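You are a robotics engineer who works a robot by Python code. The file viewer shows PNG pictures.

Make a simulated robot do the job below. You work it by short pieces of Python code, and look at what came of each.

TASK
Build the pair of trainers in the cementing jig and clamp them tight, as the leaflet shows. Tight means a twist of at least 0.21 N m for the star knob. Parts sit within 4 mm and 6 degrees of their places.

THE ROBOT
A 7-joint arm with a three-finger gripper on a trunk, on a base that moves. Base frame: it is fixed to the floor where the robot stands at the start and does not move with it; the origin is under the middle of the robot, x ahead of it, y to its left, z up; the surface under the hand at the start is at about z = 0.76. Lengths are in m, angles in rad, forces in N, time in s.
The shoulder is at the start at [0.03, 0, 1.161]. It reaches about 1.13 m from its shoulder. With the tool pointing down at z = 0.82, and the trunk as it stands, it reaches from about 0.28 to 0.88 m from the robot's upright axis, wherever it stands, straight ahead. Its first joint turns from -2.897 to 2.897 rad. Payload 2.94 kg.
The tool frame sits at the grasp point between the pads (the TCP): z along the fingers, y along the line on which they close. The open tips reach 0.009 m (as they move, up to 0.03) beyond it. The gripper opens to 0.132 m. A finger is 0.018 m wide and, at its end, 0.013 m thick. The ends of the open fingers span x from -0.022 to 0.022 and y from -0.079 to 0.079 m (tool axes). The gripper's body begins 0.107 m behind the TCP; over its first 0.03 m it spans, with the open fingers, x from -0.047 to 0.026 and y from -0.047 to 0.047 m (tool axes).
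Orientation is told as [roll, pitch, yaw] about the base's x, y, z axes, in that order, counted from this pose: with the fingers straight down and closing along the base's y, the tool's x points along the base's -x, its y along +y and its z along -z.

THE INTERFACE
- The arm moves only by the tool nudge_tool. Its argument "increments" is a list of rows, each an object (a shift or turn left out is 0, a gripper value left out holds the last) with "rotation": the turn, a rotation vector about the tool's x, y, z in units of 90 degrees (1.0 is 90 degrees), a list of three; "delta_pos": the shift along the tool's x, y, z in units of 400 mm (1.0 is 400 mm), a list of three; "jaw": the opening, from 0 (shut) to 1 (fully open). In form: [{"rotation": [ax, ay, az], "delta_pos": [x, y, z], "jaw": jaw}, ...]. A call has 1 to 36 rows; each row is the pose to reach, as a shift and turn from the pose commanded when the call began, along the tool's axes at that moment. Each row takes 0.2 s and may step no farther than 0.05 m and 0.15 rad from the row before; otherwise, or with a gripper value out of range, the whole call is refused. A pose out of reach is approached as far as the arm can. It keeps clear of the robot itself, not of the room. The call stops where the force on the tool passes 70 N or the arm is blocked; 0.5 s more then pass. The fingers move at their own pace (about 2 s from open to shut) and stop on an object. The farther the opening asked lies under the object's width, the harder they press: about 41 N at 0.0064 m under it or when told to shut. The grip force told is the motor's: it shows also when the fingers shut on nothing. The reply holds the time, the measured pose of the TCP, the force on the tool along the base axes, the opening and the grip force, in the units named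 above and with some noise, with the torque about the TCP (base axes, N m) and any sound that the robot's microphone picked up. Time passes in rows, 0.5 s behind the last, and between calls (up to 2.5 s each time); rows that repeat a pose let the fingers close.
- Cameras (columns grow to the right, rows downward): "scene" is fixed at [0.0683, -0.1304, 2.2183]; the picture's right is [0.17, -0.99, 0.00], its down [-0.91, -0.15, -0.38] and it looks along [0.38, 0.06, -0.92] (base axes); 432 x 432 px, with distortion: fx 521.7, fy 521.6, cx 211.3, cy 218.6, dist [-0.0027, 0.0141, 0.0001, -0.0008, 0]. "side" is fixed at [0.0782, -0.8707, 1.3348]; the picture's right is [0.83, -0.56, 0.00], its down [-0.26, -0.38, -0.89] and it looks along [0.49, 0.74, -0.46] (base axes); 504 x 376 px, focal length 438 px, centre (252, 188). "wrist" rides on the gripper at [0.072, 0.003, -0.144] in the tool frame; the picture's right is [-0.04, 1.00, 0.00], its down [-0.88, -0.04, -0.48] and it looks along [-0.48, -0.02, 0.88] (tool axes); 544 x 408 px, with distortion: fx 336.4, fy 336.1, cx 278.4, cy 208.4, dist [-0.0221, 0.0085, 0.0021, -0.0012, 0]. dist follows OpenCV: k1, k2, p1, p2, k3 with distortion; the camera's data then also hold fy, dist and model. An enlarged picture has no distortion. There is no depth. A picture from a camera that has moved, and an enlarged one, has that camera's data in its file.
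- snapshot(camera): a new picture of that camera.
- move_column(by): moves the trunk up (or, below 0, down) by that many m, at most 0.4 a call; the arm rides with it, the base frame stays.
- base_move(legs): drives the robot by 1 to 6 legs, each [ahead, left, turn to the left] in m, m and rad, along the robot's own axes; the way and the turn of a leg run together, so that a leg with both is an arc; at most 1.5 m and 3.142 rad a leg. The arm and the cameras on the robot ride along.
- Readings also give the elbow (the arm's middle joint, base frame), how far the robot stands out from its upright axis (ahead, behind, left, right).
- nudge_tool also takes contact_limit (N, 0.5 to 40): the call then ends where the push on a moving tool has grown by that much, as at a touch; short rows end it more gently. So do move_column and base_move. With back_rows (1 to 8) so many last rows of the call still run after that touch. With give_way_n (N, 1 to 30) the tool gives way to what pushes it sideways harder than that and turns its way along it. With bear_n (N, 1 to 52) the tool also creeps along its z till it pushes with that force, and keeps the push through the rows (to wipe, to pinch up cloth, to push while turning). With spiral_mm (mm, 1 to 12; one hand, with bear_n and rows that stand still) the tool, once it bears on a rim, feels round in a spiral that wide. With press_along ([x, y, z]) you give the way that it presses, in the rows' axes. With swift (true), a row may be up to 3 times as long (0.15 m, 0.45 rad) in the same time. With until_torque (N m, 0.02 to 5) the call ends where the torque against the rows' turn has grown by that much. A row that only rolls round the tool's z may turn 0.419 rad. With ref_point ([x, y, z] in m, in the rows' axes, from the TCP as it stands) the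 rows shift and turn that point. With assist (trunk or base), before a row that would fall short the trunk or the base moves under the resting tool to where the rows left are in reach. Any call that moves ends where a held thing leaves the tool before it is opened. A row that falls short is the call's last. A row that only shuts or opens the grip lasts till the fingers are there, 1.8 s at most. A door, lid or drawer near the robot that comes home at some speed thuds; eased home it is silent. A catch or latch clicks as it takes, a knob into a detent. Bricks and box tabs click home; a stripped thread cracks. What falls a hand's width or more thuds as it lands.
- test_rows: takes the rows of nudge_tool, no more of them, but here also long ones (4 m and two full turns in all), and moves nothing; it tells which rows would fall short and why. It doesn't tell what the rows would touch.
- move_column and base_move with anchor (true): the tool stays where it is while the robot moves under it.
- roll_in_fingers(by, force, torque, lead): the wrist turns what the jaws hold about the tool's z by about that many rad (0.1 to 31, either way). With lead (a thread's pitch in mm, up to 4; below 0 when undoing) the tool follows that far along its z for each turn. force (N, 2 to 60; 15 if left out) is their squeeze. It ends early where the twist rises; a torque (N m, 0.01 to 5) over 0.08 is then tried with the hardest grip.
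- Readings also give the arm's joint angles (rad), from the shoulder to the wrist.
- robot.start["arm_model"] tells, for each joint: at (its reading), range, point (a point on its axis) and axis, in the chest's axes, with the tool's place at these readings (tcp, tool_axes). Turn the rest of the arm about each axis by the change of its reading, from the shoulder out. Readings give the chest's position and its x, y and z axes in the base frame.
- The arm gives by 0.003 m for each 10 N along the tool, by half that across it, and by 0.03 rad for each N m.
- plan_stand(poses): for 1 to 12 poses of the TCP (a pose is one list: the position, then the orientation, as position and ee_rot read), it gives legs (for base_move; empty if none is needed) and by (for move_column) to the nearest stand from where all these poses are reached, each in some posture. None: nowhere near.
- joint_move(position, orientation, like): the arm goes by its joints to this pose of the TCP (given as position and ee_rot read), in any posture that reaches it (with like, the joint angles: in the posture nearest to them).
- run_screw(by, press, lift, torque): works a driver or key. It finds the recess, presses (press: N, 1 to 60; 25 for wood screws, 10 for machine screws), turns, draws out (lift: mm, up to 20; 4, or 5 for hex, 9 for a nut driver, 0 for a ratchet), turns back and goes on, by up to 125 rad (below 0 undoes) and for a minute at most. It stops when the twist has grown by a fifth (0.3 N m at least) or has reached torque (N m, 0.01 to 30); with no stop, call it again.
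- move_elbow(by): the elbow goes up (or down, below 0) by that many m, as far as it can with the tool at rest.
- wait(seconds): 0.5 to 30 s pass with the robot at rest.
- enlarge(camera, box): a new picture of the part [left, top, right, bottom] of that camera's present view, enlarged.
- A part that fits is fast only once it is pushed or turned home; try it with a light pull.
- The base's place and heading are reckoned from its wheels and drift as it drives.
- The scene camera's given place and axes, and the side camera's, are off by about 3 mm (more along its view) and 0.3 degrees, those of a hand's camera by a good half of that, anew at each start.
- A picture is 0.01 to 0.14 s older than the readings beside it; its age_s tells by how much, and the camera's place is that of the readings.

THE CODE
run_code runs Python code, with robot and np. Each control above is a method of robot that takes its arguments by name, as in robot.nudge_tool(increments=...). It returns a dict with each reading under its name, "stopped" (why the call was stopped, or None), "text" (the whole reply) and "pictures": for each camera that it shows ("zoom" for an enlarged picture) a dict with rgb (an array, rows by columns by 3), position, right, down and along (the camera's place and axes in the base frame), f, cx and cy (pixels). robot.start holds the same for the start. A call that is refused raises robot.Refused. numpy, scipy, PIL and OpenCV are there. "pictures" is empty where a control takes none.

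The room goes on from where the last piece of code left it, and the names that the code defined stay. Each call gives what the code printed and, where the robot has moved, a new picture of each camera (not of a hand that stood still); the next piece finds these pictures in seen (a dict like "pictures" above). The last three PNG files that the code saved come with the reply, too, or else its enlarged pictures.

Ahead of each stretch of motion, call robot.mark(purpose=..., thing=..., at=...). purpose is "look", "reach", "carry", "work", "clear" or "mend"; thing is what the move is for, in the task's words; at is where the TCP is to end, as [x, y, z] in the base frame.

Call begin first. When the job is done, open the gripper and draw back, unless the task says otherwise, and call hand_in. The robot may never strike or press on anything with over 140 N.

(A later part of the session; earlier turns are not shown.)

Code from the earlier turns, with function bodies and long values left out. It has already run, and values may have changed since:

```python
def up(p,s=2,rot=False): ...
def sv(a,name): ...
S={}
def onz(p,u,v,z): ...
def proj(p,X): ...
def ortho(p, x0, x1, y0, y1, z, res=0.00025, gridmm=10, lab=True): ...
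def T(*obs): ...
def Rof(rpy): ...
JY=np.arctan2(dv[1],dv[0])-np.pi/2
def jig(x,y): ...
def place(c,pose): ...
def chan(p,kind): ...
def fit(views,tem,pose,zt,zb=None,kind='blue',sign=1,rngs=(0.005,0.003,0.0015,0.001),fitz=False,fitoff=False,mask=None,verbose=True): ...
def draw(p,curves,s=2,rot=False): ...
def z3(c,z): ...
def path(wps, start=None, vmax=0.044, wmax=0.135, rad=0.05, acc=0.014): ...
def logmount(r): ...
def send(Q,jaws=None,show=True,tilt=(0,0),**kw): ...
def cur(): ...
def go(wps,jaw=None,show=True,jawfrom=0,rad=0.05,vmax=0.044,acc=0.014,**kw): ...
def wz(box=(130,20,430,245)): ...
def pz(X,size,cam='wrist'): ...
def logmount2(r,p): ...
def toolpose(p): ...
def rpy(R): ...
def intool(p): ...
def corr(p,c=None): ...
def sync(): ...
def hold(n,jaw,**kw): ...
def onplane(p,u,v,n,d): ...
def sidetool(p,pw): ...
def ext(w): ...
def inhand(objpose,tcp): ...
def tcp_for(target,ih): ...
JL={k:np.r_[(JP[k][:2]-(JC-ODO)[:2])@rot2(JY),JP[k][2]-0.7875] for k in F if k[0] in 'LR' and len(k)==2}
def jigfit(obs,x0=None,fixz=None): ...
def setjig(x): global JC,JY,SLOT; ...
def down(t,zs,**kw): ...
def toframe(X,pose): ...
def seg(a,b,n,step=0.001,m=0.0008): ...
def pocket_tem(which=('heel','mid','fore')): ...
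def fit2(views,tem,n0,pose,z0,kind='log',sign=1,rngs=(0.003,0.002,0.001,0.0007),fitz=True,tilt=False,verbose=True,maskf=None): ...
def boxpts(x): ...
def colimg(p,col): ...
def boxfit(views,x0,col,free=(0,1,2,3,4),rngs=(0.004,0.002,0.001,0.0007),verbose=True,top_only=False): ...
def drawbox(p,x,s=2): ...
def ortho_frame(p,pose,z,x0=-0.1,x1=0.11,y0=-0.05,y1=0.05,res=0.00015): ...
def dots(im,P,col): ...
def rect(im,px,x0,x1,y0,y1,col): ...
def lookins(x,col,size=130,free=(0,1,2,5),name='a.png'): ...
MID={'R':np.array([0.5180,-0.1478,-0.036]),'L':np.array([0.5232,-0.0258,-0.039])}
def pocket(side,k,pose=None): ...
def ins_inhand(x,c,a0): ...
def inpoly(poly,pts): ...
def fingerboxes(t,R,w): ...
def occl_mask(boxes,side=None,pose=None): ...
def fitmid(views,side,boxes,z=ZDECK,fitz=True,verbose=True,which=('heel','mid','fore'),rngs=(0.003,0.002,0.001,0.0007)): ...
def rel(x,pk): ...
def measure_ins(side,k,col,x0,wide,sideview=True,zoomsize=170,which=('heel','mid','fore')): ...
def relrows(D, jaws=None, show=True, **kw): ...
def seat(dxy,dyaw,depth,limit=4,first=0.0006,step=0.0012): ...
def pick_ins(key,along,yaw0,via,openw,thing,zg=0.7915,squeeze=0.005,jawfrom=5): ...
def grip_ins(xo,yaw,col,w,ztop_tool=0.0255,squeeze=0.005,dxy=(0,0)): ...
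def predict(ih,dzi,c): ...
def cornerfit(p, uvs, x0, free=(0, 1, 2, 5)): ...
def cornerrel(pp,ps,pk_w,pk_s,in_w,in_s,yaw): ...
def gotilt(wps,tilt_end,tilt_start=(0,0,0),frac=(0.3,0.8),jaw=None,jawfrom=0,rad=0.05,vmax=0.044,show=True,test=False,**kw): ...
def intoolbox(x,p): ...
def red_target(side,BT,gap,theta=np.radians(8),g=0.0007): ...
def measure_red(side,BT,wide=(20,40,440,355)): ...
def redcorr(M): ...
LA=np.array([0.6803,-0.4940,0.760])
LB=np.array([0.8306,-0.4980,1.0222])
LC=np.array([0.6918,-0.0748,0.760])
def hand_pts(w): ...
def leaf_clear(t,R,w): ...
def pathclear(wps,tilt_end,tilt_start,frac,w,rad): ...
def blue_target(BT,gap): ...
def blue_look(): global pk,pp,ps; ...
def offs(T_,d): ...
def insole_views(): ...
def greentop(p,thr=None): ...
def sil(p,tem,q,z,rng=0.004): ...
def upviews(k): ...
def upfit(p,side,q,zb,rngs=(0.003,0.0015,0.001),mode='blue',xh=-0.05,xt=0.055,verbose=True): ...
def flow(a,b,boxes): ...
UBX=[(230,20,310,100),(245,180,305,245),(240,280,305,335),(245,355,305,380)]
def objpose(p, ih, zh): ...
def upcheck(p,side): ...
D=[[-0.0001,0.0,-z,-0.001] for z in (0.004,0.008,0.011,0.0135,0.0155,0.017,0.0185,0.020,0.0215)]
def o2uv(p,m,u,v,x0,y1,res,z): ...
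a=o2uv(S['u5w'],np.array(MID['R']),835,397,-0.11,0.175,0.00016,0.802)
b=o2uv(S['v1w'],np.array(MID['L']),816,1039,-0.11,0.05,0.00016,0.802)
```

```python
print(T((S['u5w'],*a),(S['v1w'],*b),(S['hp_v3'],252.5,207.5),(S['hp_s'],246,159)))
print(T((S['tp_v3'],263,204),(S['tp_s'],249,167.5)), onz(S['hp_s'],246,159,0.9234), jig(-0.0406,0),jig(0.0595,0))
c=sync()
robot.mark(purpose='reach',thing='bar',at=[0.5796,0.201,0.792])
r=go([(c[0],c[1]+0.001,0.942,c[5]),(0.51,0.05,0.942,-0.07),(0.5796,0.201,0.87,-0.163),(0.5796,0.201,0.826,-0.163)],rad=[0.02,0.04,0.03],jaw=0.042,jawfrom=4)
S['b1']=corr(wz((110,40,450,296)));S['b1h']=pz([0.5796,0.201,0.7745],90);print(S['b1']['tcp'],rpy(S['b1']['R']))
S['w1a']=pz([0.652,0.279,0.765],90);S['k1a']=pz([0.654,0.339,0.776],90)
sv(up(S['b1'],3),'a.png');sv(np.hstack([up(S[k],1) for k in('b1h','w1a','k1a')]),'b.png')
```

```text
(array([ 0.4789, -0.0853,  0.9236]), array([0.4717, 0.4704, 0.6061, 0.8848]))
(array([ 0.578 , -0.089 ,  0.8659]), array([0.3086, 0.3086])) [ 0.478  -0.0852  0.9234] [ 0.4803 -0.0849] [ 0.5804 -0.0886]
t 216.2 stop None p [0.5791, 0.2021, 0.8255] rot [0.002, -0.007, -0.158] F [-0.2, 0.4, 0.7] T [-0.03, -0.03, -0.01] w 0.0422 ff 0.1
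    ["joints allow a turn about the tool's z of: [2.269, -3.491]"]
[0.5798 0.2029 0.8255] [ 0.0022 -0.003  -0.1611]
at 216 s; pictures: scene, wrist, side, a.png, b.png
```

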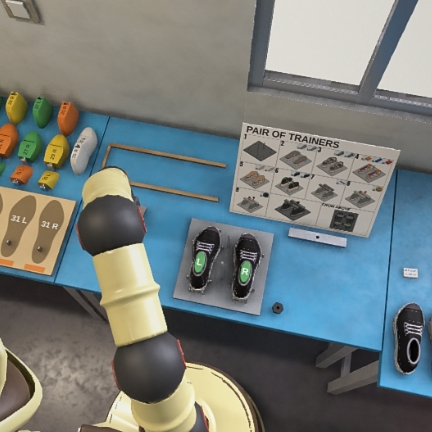

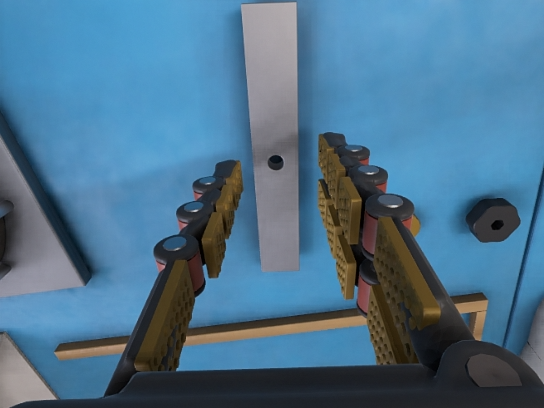

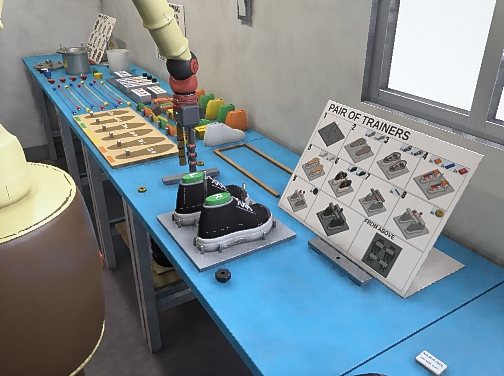

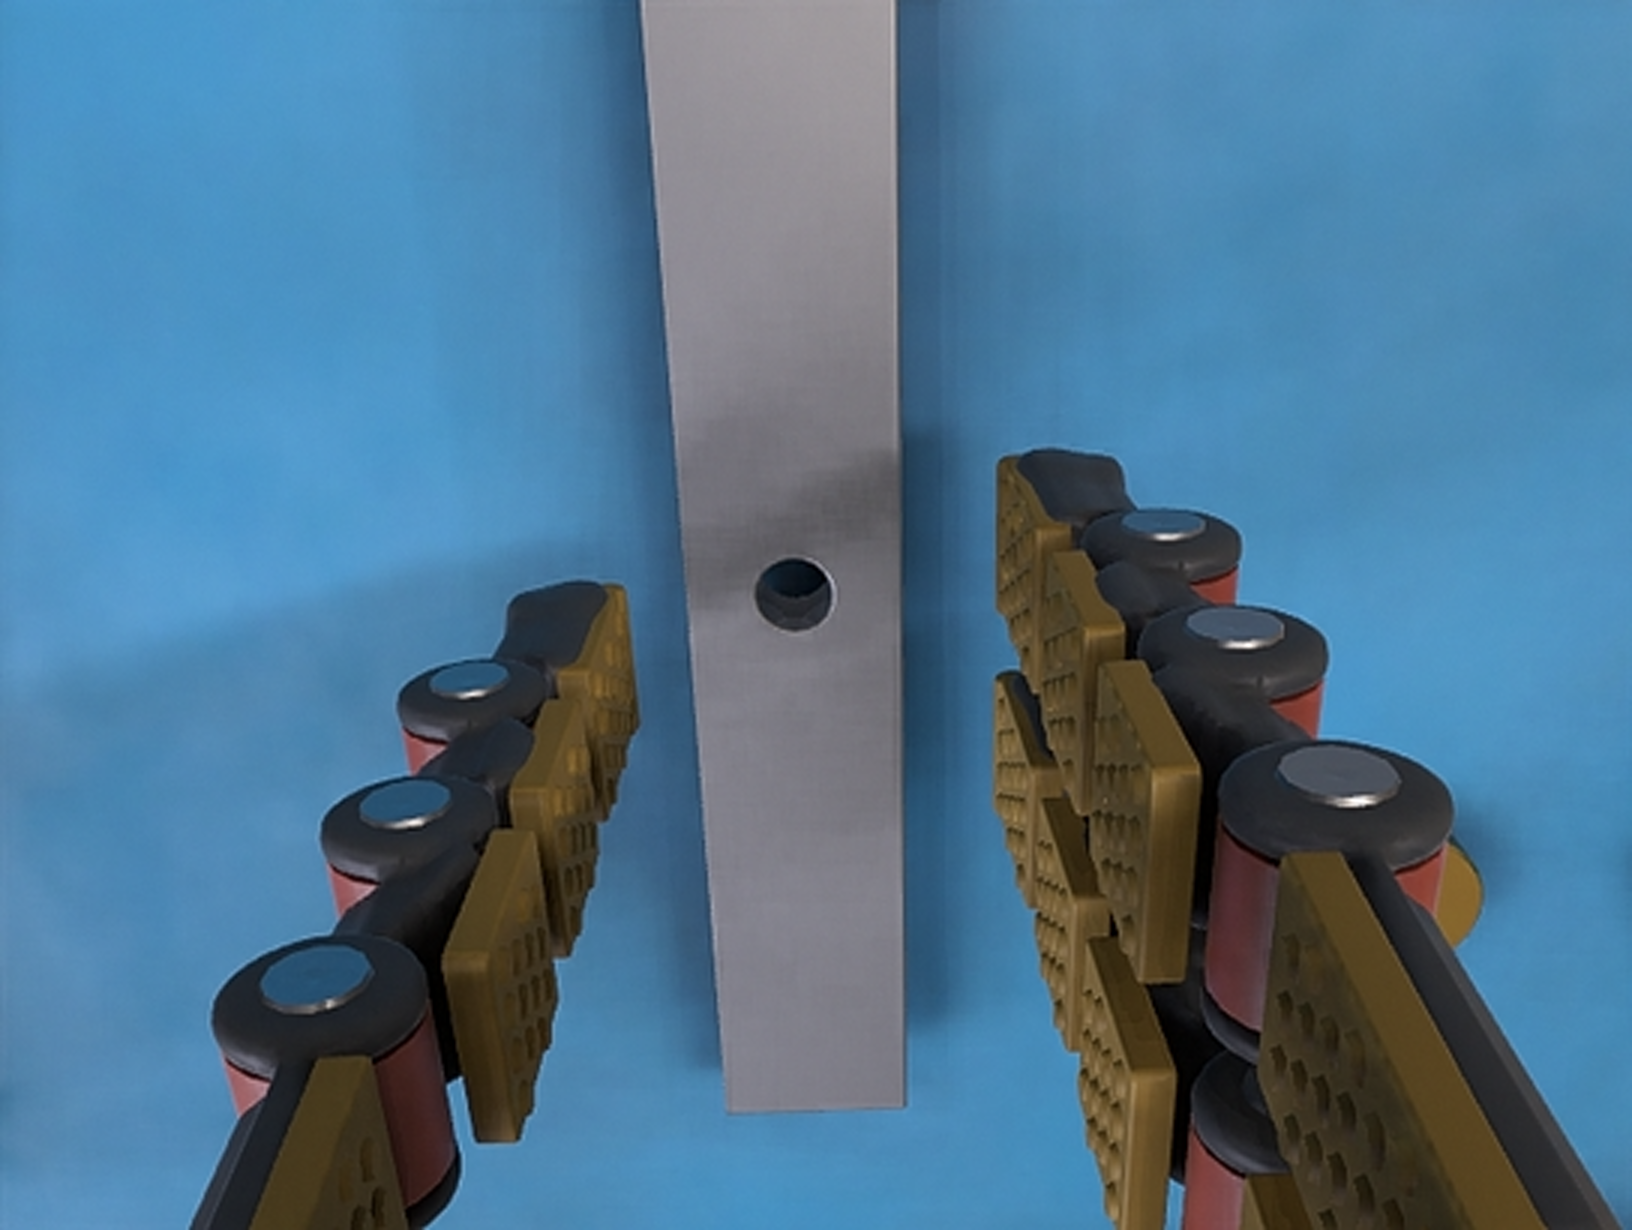

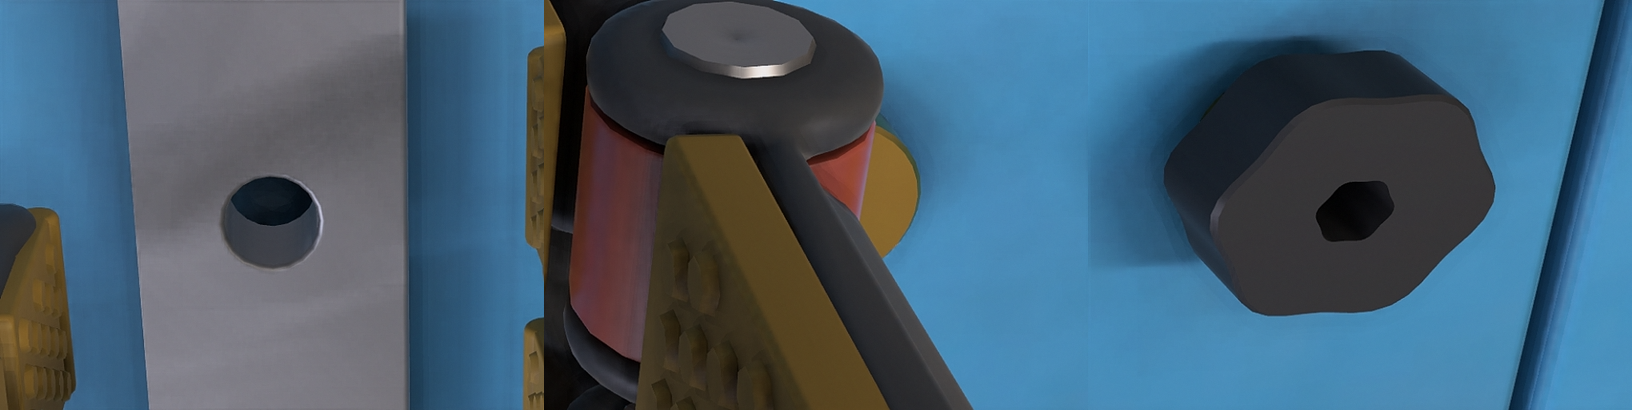

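```python
ZB=0.7745
p=S['b1h'];h=onz(p,272,222,ZB);print(h,np.linalg.norm(onz(p,224,222,ZB)-onz(p,320,222,ZB)))
p=S['b1'];P=[onz(p,u/3,v/3,ZB) for u,v in[(641,0),(897,0),(726,1112),(905,1106)]];print(P)
ax=(P[2]+P[3]-P[0]-P[1])/2;by=np.arctan2(ax[1],ax[0]);print(by,np.linalg.norm(P[0]-P[1]),np.linalg.norm(P[2]-P[3]),np.linalg.norm((P[2]+P[3])/2-h))
c=np.r_[p['tcp'],rpy(p['R'])[2]]
d=[h[0]-c[0],h[1]-c[1],by-c[3]];print(d);dz=0.7925-0.8255
r=relrows([[d[0]*s,d[1]*s,dz*u,d[2]*s] for s,u in((0.6,0.3),(1,0.65),(1,0.9),(1,1))]+[[d[0],d[1],dz,d[2]]]*4,[0.038]*4+[0.018]*4)
S['b2']=corr(wz((110,0,450,300)));S['b2h']=pz([h[0],h[1],ZB],90);print(S['b2']['tcp'],rpy(S['b2']['R']))
sv(up(S['b2'],2),'a.png');sv(up(S['b2h'],2),'b.png')
```

```text
[0.5808 0.2004 0.7745] 0.009820343905909645
[array([0.5104, 0.1981, 0.7745]), array([0.5161, 0.2253, 0.7745]), array([0.6618, 0.1724, 0.7745]), array([0.6663, 0.1997, 0.7745])]
-0.16841019797502385 0.02781707555028106 0.02769328146564182 0.08448929400330472
[np.float64(0.0010691156429218918), np.float64(-0.0024983963935384657), np.float64(-0.0072741068427623345)]
t 219.0 stop None p [0.581, 0.1998, 0.7937] rot [0.002, -0.005, -0.166] F [0.1, -0.3, 0.6] T [0.02, -0.03, 0.08] w 0.0278 ff 37.9
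    ['mean force: [0.54, -0.21, 0.77]', "joints allow a turn about the tool's z of: [2.269, -3.491]"]
[0.5793 0.2    0.7934] [ 0.0026 -0.0008 -0.1686]
at 219 s; pictures: scene, wrist, side, a.png, b.png
```

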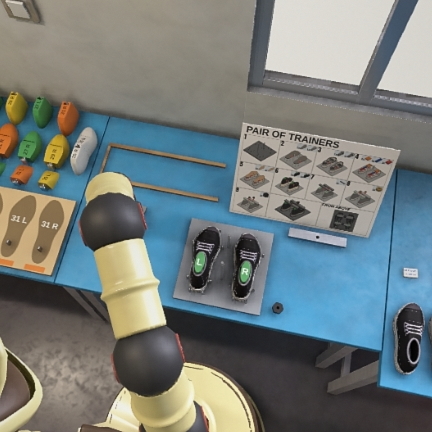

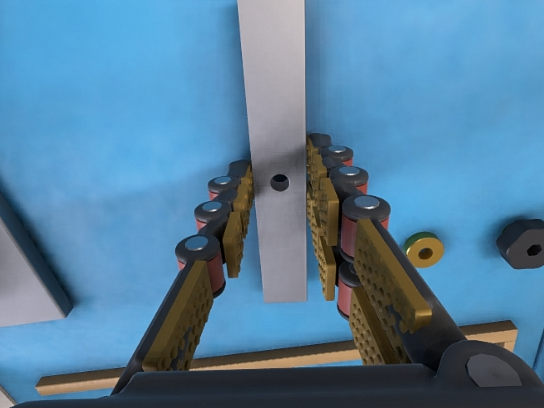

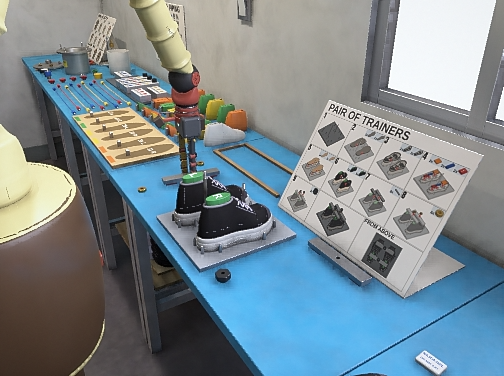

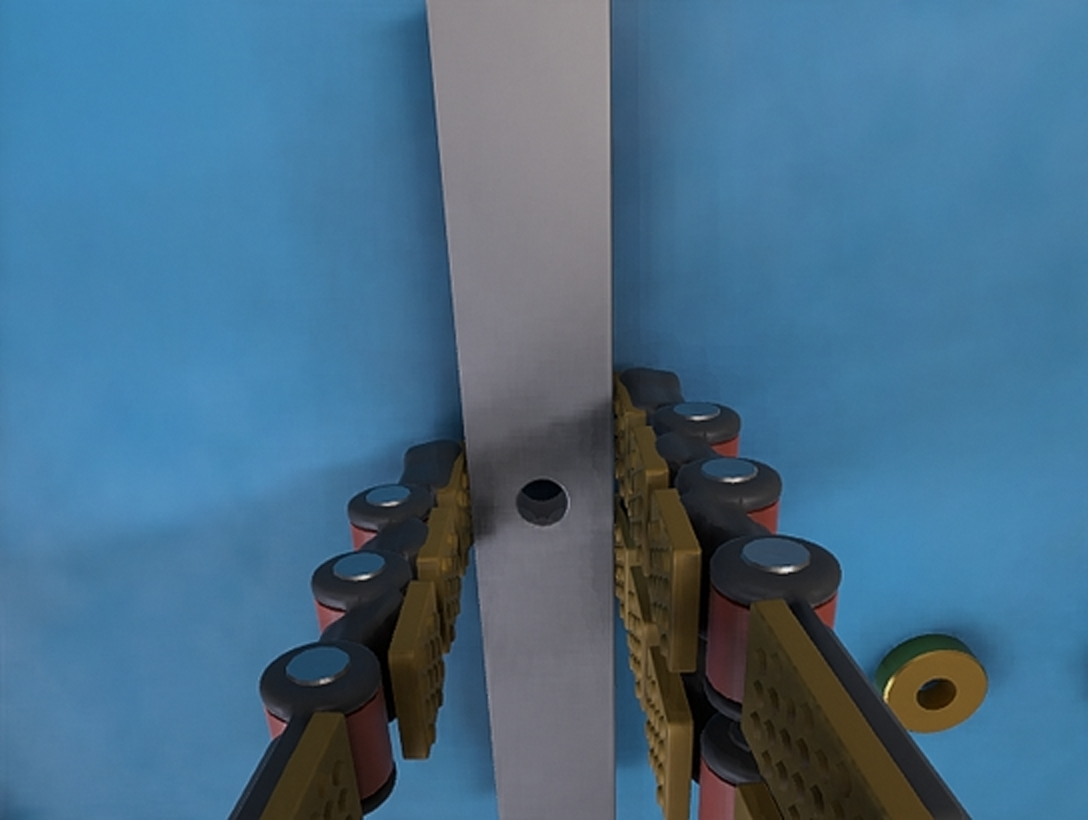

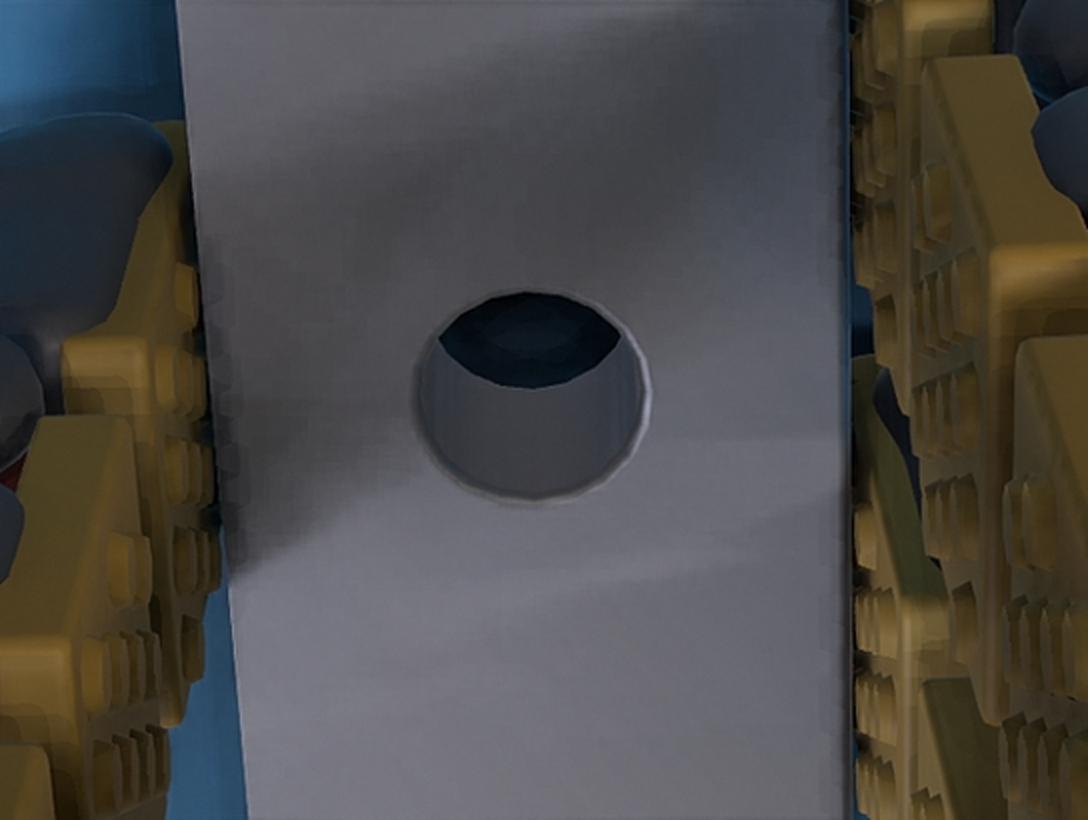

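```python
ZB=0.774
S['w1b']=pz([0.652,0.279,0.765],90)
p=S['b2h'];h=onz(p,533/2,396/2,ZB);print(np.linalg.norm(onz(p,211/2,198,ZB)-onz(p,853/2,198,ZB)))
HB=p['R'].T@(h-p['tcp']);print(HB)
TP=np.array([0.579,-0.089,0.866]);HP=np.array([0.479,-0.0853,0.9235])
yb=JY-np.pi/2
def tcp_over(P,hb,yaw): return P[:2]-(Rof([0,0,yaw])@hb)[:2]
t=tcp_over(TP,HB,yb);zh=TP[2]+0.012+HB[2]+0.004;print(t,zh)
c=sync()
robot.mark(purpose='carry',thing='bar',at=[t[0],t[1],0.862])
wps=[(c[0],c[1],0.86,c[5]),(0.58,0.08,0.93,-1.1),(t[0],t[1],0.93,yb),(t[0],t[1],zh,yb)]
Q=path(wps,cur(),rad=[0.03,0.05,0.02]);print(np.round(Q,3))
r=go(wps,rad=[0.03,0.05,0.02])
S['b3h']=corr(wz((235,149,325,217)));S['b3']=corr(robot.snapshot(camera='wrist')['pictures']['wrist']);S['b3s']=pz([0.579,-0.089,0.872],50,'side')
print(S['b3']['tcp'],rpy(S['b3']['R']))
sv(up(S['b3h'],2),'a.png');sv(up(S['b3s'],2),'b.png')
```

```text
0.028298112719787778
[-0.0007 -0.      0.0194]
[ 0.579  -0.0883] 0.9014490568302659
[[ 0.579  0.2    0.807 -0.169]
 [ 0.579  0.2    0.833 -0.169]
 [ 0.579  0.188  0.864 -0.262]
 [ 0.579  0.172  0.877 -0.389]
 [ 0.58   0.155  0.886 -0.515]
 [ 0.58   0.139  0.896 -0.642]
 [ 0.58   0.123  0.905 -0.768]
 [ 0.58   0.105  0.914 -0.895]
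 [ 0.58   0.084  0.922 -1.021]
 [ 0.58   0.058  0.928 -1.148]
 [ 0.58   0.023  0.93  -1.274]
 [ 0.579 -0.019  0.93  -1.398]
 [ 0.579 -0.055  0.93  -1.509]
 [ 0.579 -0.082  0.927 -1.591]
 [ 0.579 -0.088  0.911 -1.609]
 [ 0.579 -0.088  0.901 -1.609]]
t 222.7 stop None p [0.5783, -0.0887, 0.9] rot [0.004, -0.003, -1.609] F [-0.3, -0.2, -2.5] T [0.01, 0.01, 0.01] w 0.0278 ff 38.5
    ["joints allow a turn about the tool's z of: [1.396, -4.538]"]
[ 0.5787 -0.089   0.9   ] [ 0.0038 -0.0031 -1.6093]
at 223 s; pictures: scene, wrist, side, a.png, b.png
```

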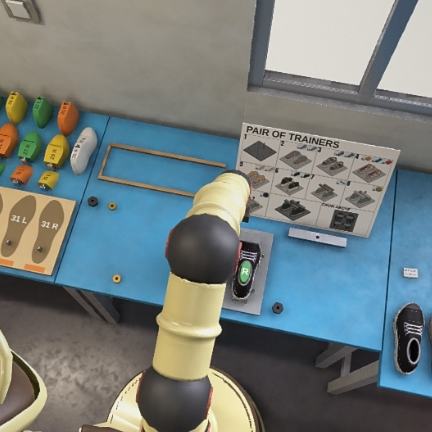

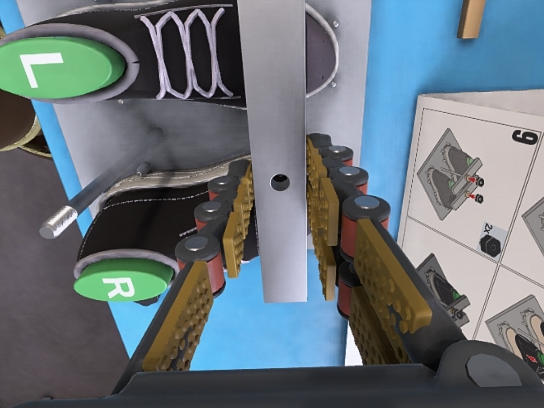

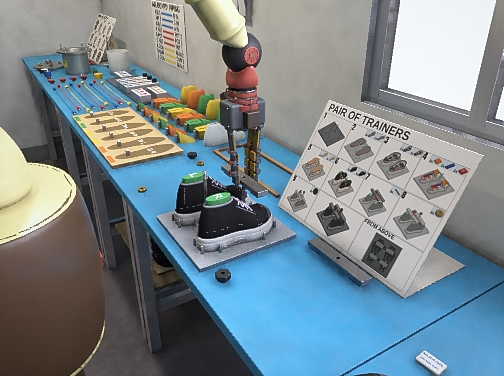

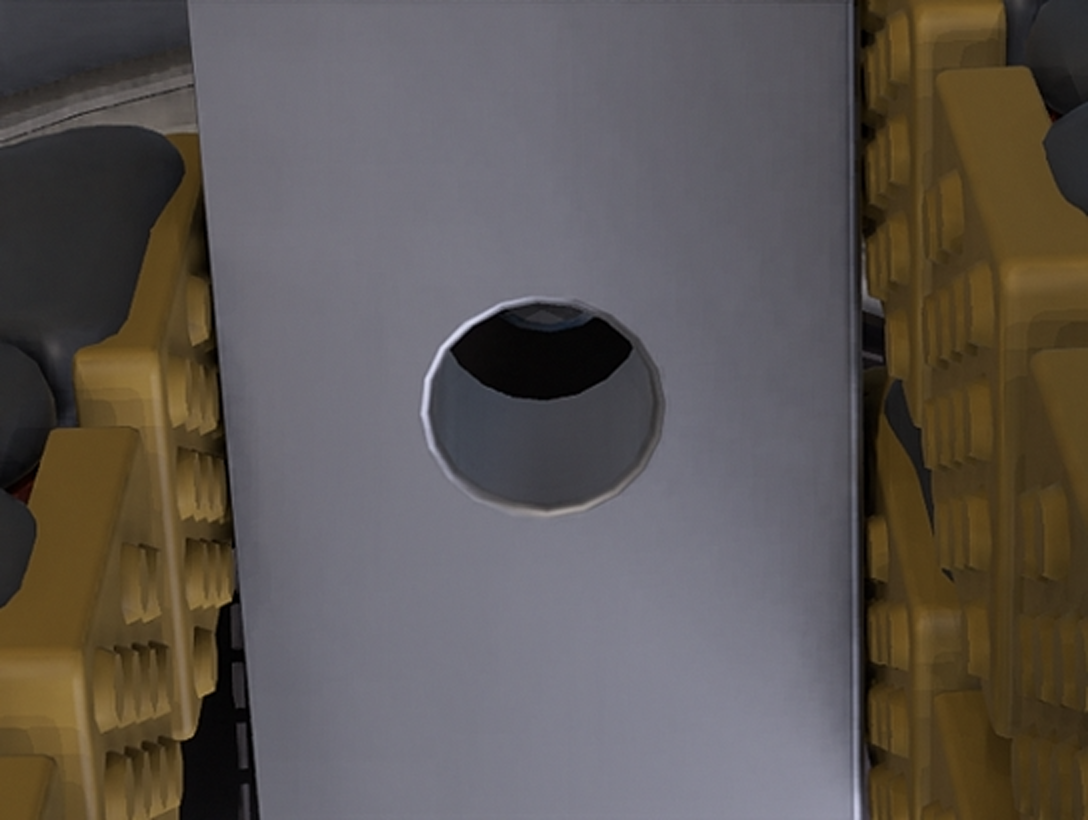

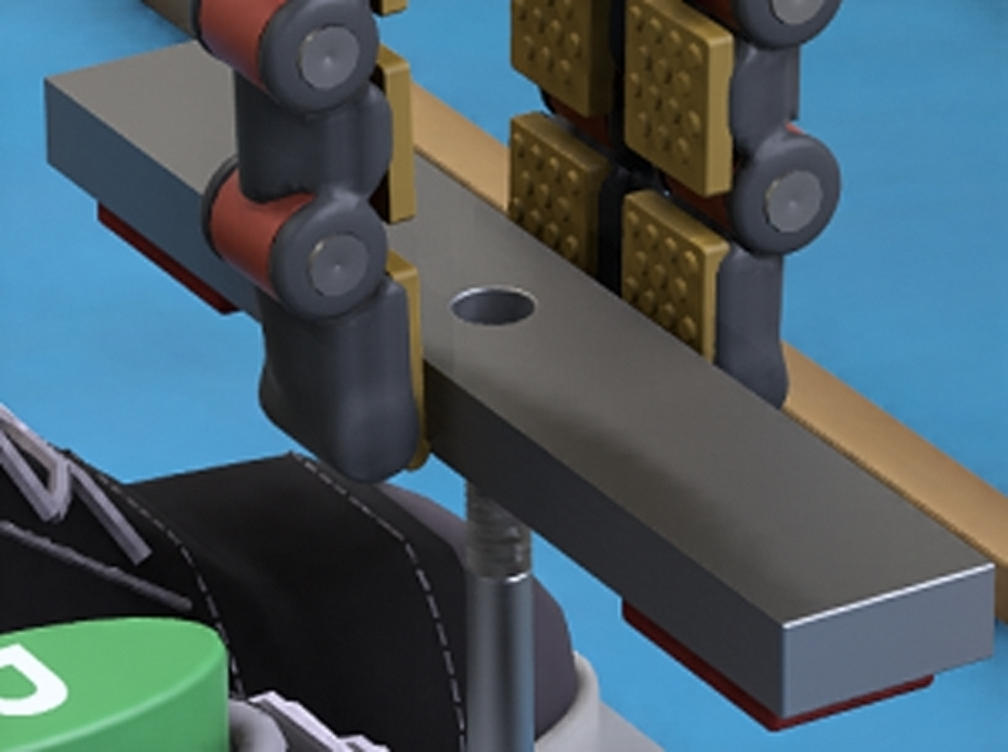

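```python
D=[[0.0003,0.0,-z,0] for z in (0.003,0.0055,0.008,0.012,0.017,0.022,0.027,0.031,0.034,0.036,0.038,0.040)]
r=relrows(D,contact_limit=6)
S['b4']=corr(wz((110,0,450,320)));S['b4s']=pz([0.57,-0.089,0.84],90,'side');print(S['b4']['tcp'],rpy(S['b4']['R']))
sv(up(S['b4'],2),'a.png');sv(up(S['b4s'],3),'b.png')
```

```text
t 224.9 stop stopped in row 8: the force on the tool changed by as much as was asked; the commanded pose now lies on the row's line, as far along as the tool got p [0.5809, -0.0884, 0.8789] rot [0.002, -0.003, -1.609] F [-0.3, -0.8, -0.7] T [0.01, 0.04, 0.01] w 0.0278 ff 37.4
    ["joints allow a turn about the tool's z of: [1.396, -4.538]", "stopped in row 8: the force on the tool changed by as much as was asked; the commanded pose now lies on the row's line, as far along as the tool got"]
[ 0.581  -0.0882  0.8768] [ 0.0025  0.0003 -1.6086]
at 225 s; pictures: scene, wrist, side, a.png, b.png
```

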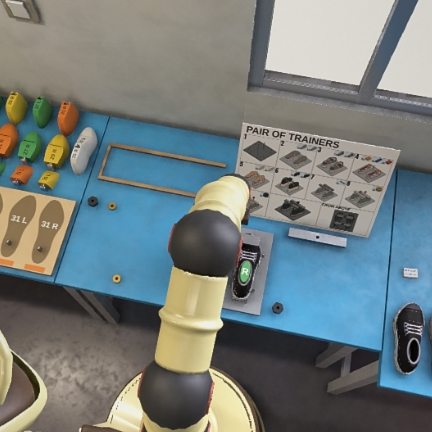

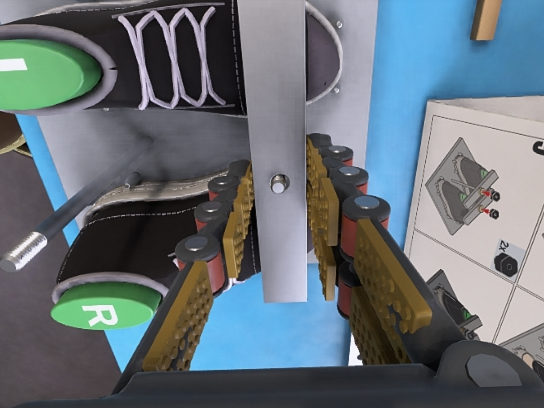

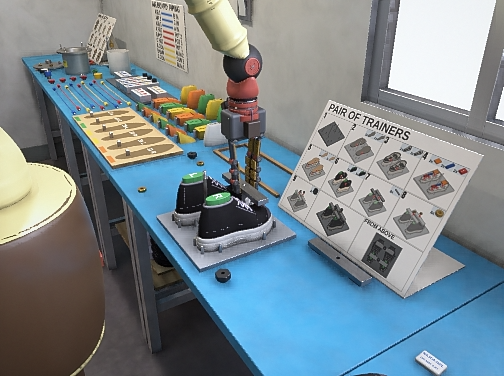

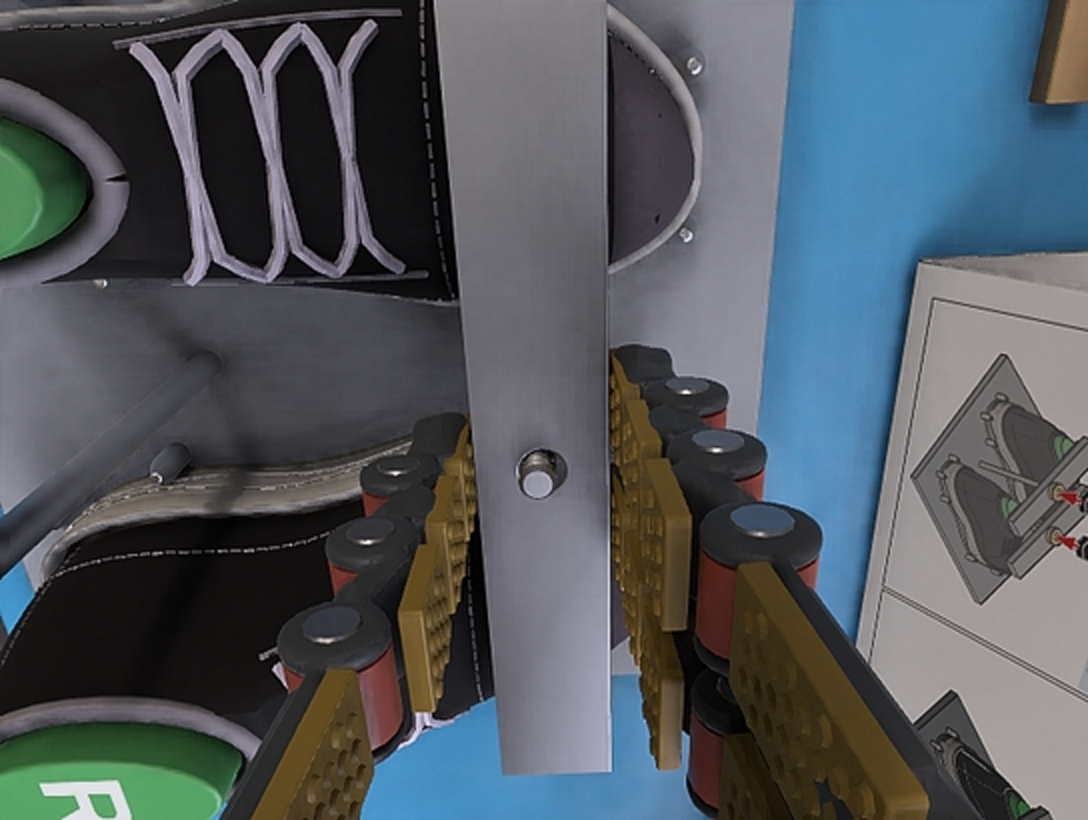

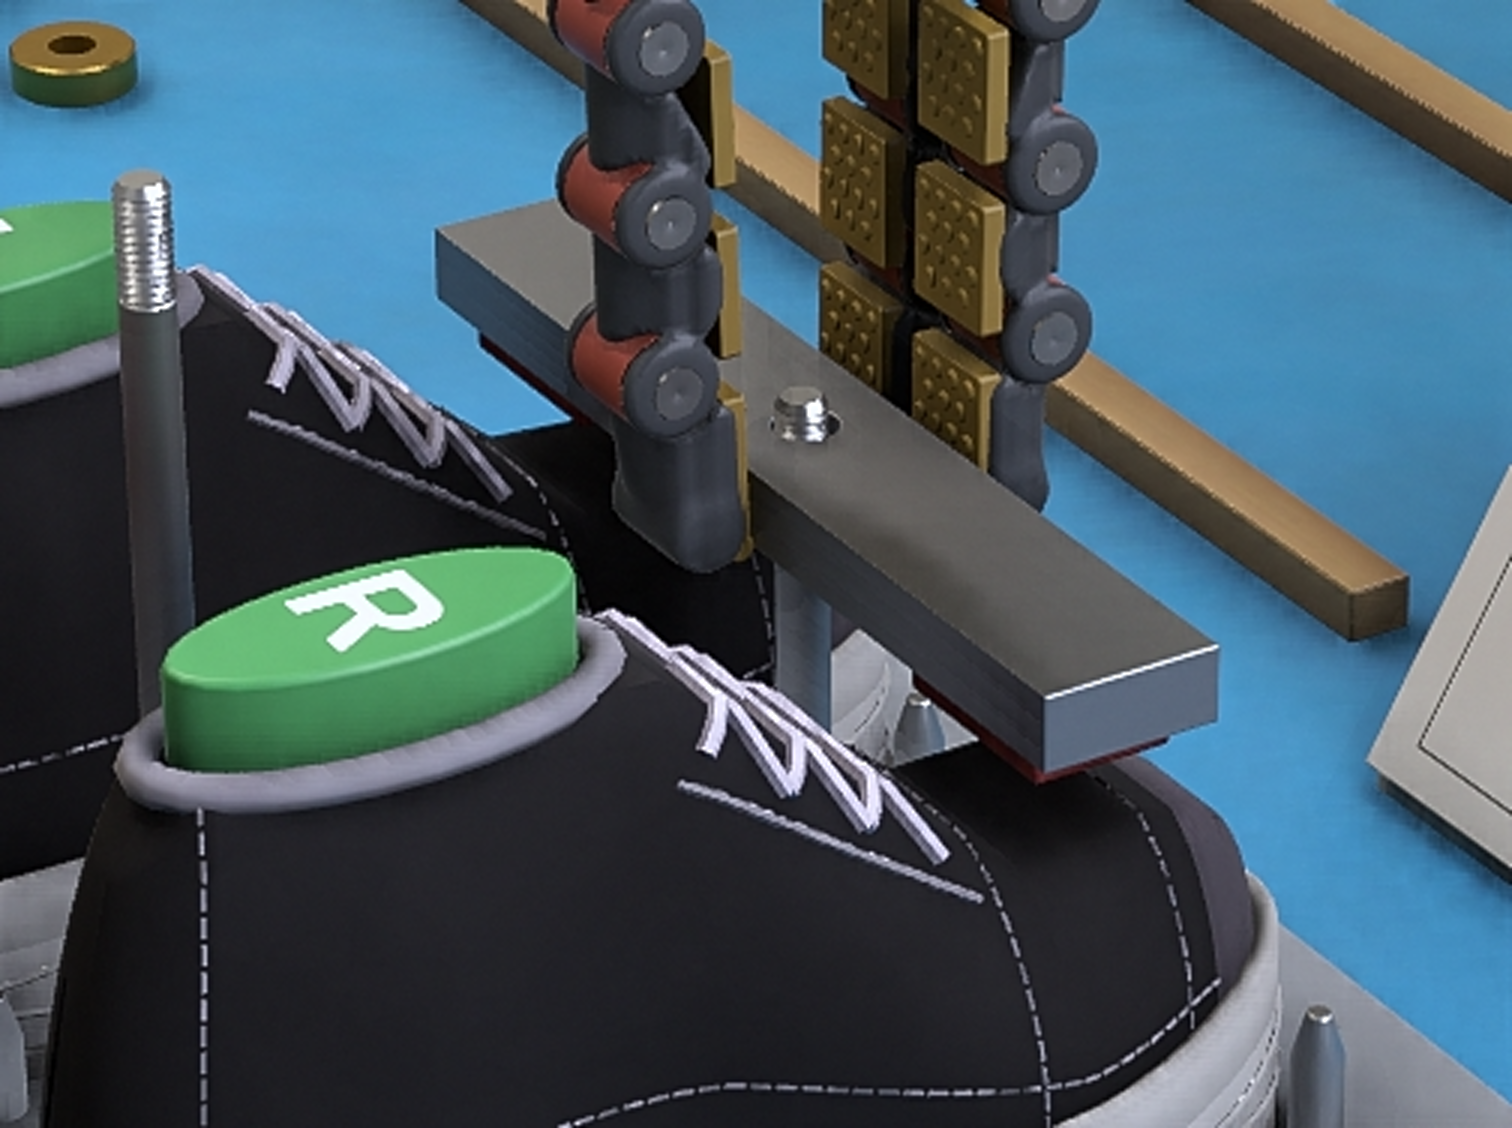

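```python
D=[[-0.0008,0.0,-z,0] for z in (0.0005,0.003,0.006,0.009,0.0115,0.0135,0.015,0.0165,0.018)]
r=relrows(D,contact_limit=8)
S['b5']=corr(wz((110,0,450,320)));S['b5s']=pz([0.57,-0.089,0.84],90,'side');print(S['b5']['tcp'],rpy(S['b5']['R']))
sv(up(S['b5'],2),'a.png');sv(up(S['b5s'],3),'b.png')
```

```text
t 227.4 stop stopped in row 9: the force on the tool changed by as much as was asked; the commanded pose now lies on the row's line, as far along as the tool got p [0.5801, -0.0897, 0.8654] rot [0.004, -0.005, -1.609] F [1.2, -1.7, -1.3] T [-0.05, -0.04, -0.03] w 0.0278 ff 37.6
    ["joints allow a turn about the tool's z of: [1.396, -4.538]", "stopped in row 9: the force on the tool changed by as much as was asked; the commanded pose now lies on the row's line, as far along as the tool got"]
[ 0.5803 -0.0873  0.8653] [ 0.0045 -0.0032 -1.6087]
at 227 s; pictures: scene, wrist, side, a.png, b.png
```

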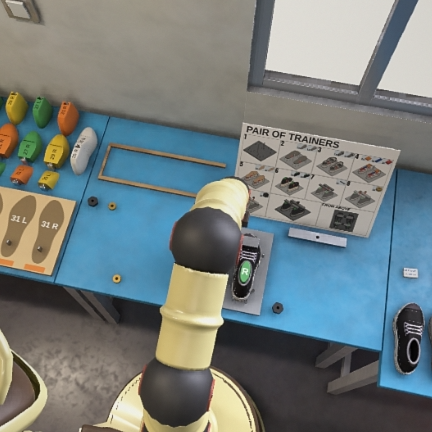

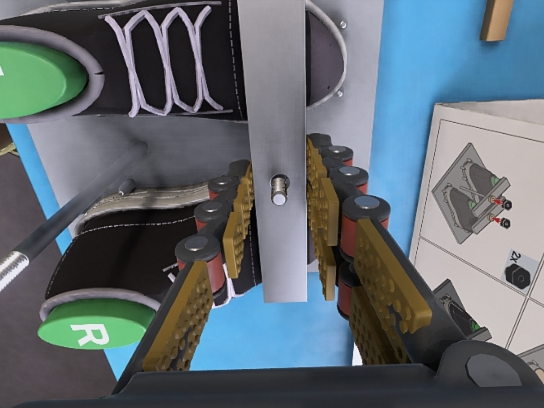

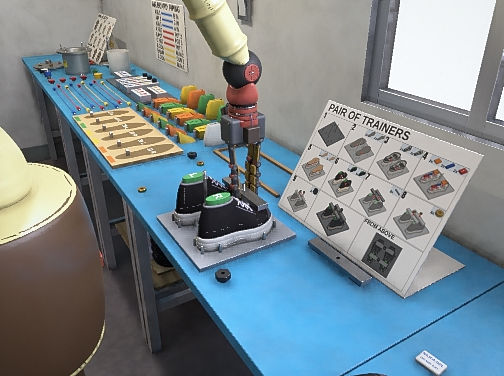

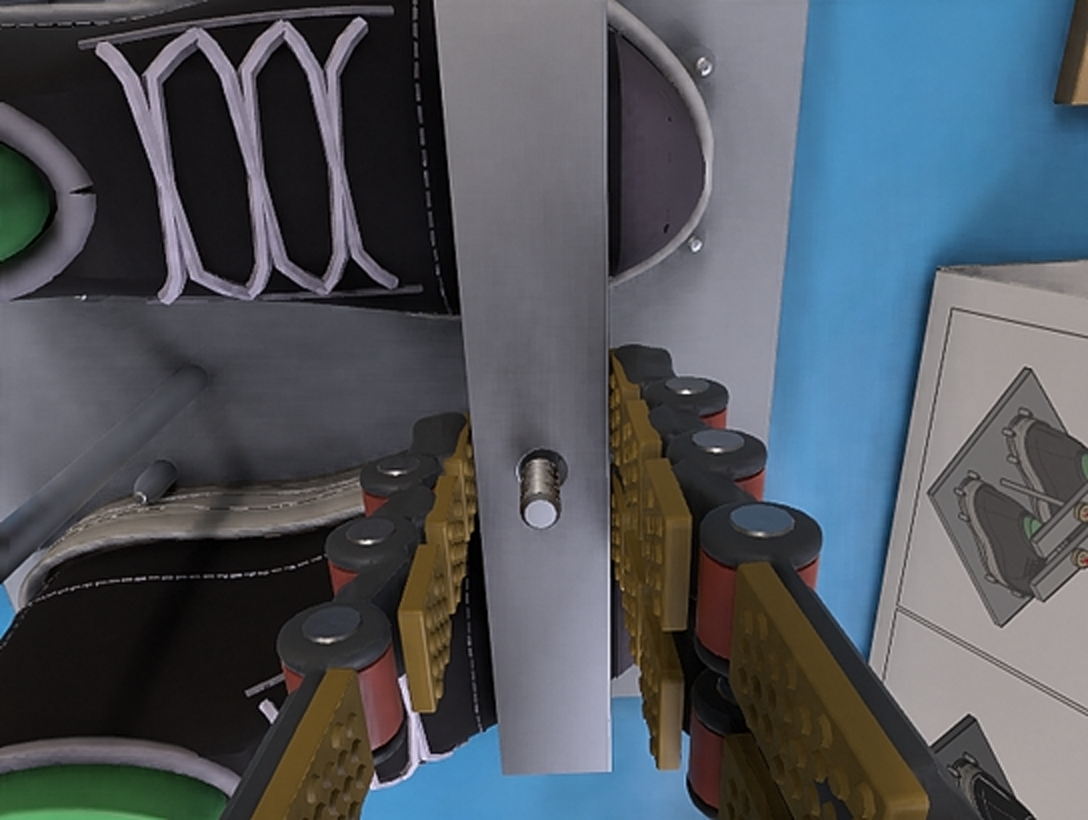

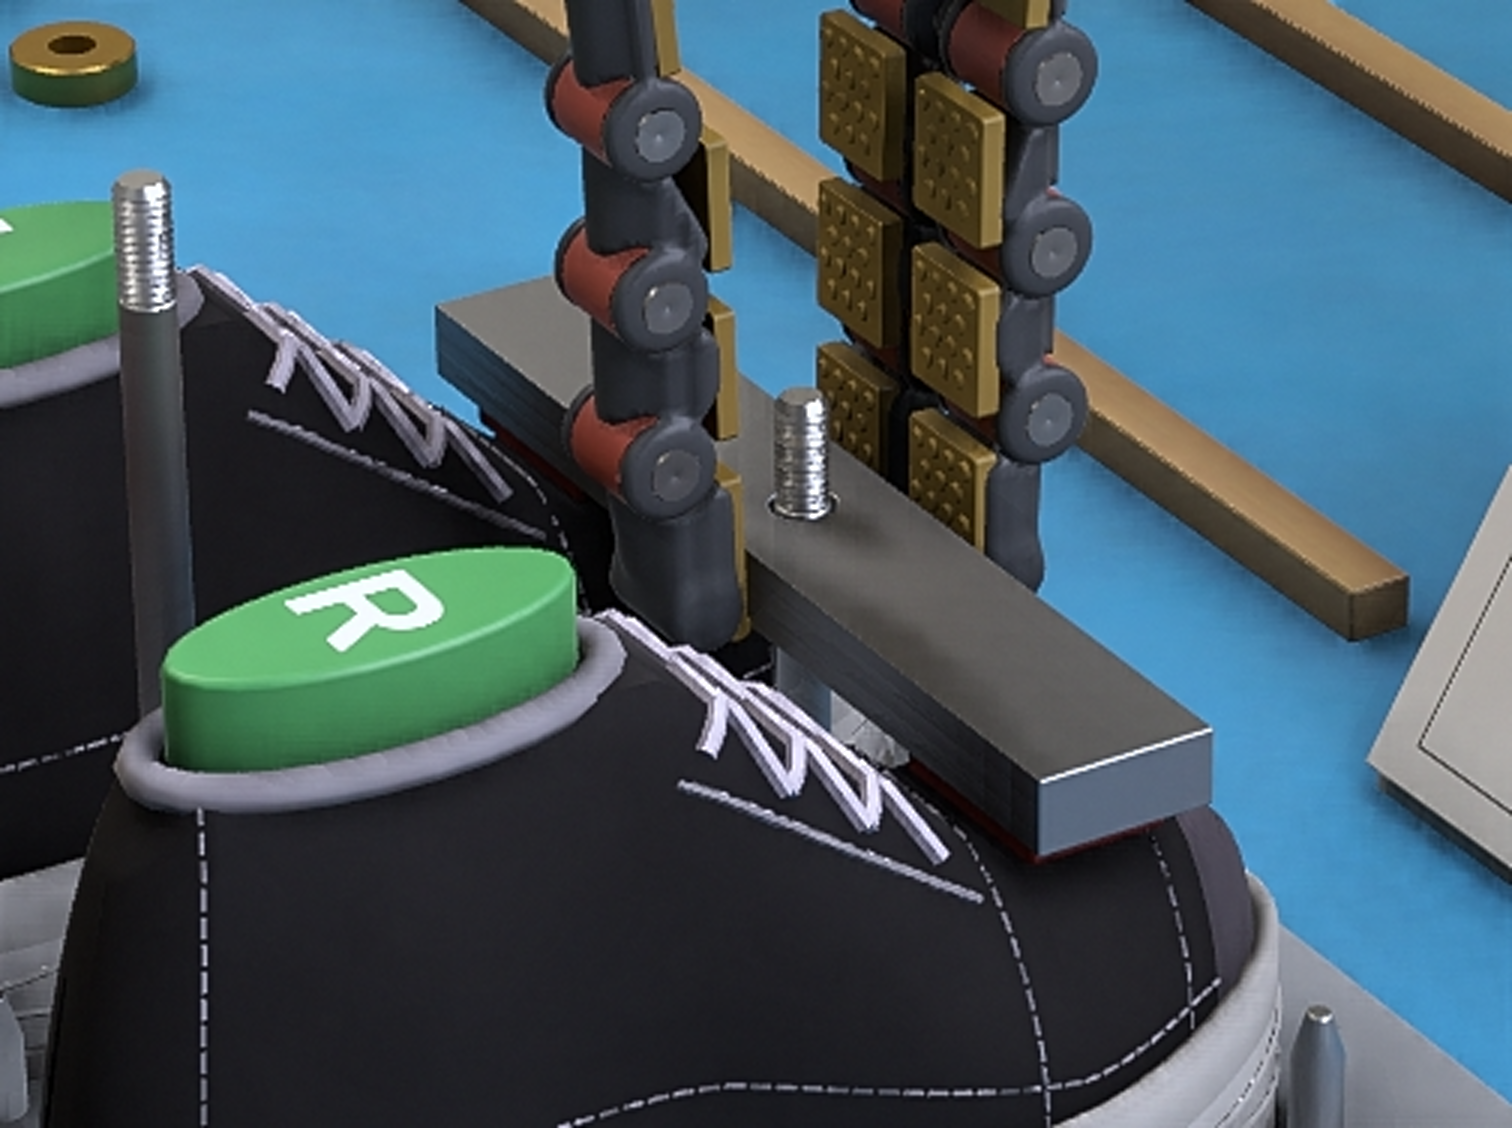

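```python
robot.mark(purpose='clear',thing='bar',at=[0.58,-0.089,0.91])
r=relrows([[0,0,-0.0009,0]]+[[0,0,-0.0009,0]]*2,[0.018,0.036,0.036])
S['b6']=corr(wz((110,0,450,320)));S['b6s']=pz([0.57,-0.089,0.84],90,'side')
S['barR_s']=pz([0.655,-0.343,0.774],110,'side');S['barR_c']=pz([0.655,-0.343,0.774],80,'scene')
im=ortho(S['barR_c'],0.62,0.72,-0.45,-0.24,0.774,0.0002);im2=ortho(S['barR_w2'],0.62,0.72,-0.45,-0.24,0.774,0.0002);im3=ortho(S['barR_s'],0.62,0.72,-0.45,-0.24,0.774,0.0002)
sv(np.vstack([im,im2,im3]),'a.png');sv(up(S['b6s'],2),'b.png')
print(LA,LB,LC)
for w in (0.034,0.038):
    print(w,[round(1000*leaf_clear(np.array([0.651,-0.343,z]),Rof([0,0,-1.61]),w),1) for z in (0.7935,0.80,0.81,0.83)])
```

```text
t 228.4 stop None p [0.5805, -0.0892, 0.8643] rot [0.0, 0.004, -1.609] F [-0.2, -0.5, -0.8] T [0.06, -0.01, 0.0] w 0.0356 ff 0.0
    ['mean force: [-0.05, 0.16, 0.16]', "joints allow a turn about the tool's z of: [1.396, -4.538]"]
[ 0.6803 -0.494   0.76  ] [ 0.8306 -0.498   1.0222] [ 0.6918 -0.0748  0.76  ]
0.034 [np.float64(2.6), np.float64(5.8), np.float64(10.8), np.float64(20.8)]
0.038 [np.float64(0.8), np.float64(4.0), np.float64(9.0), np.float64(18.9)]
at 228 s; pictures: scene, wrist, side, a.png, b.png
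```

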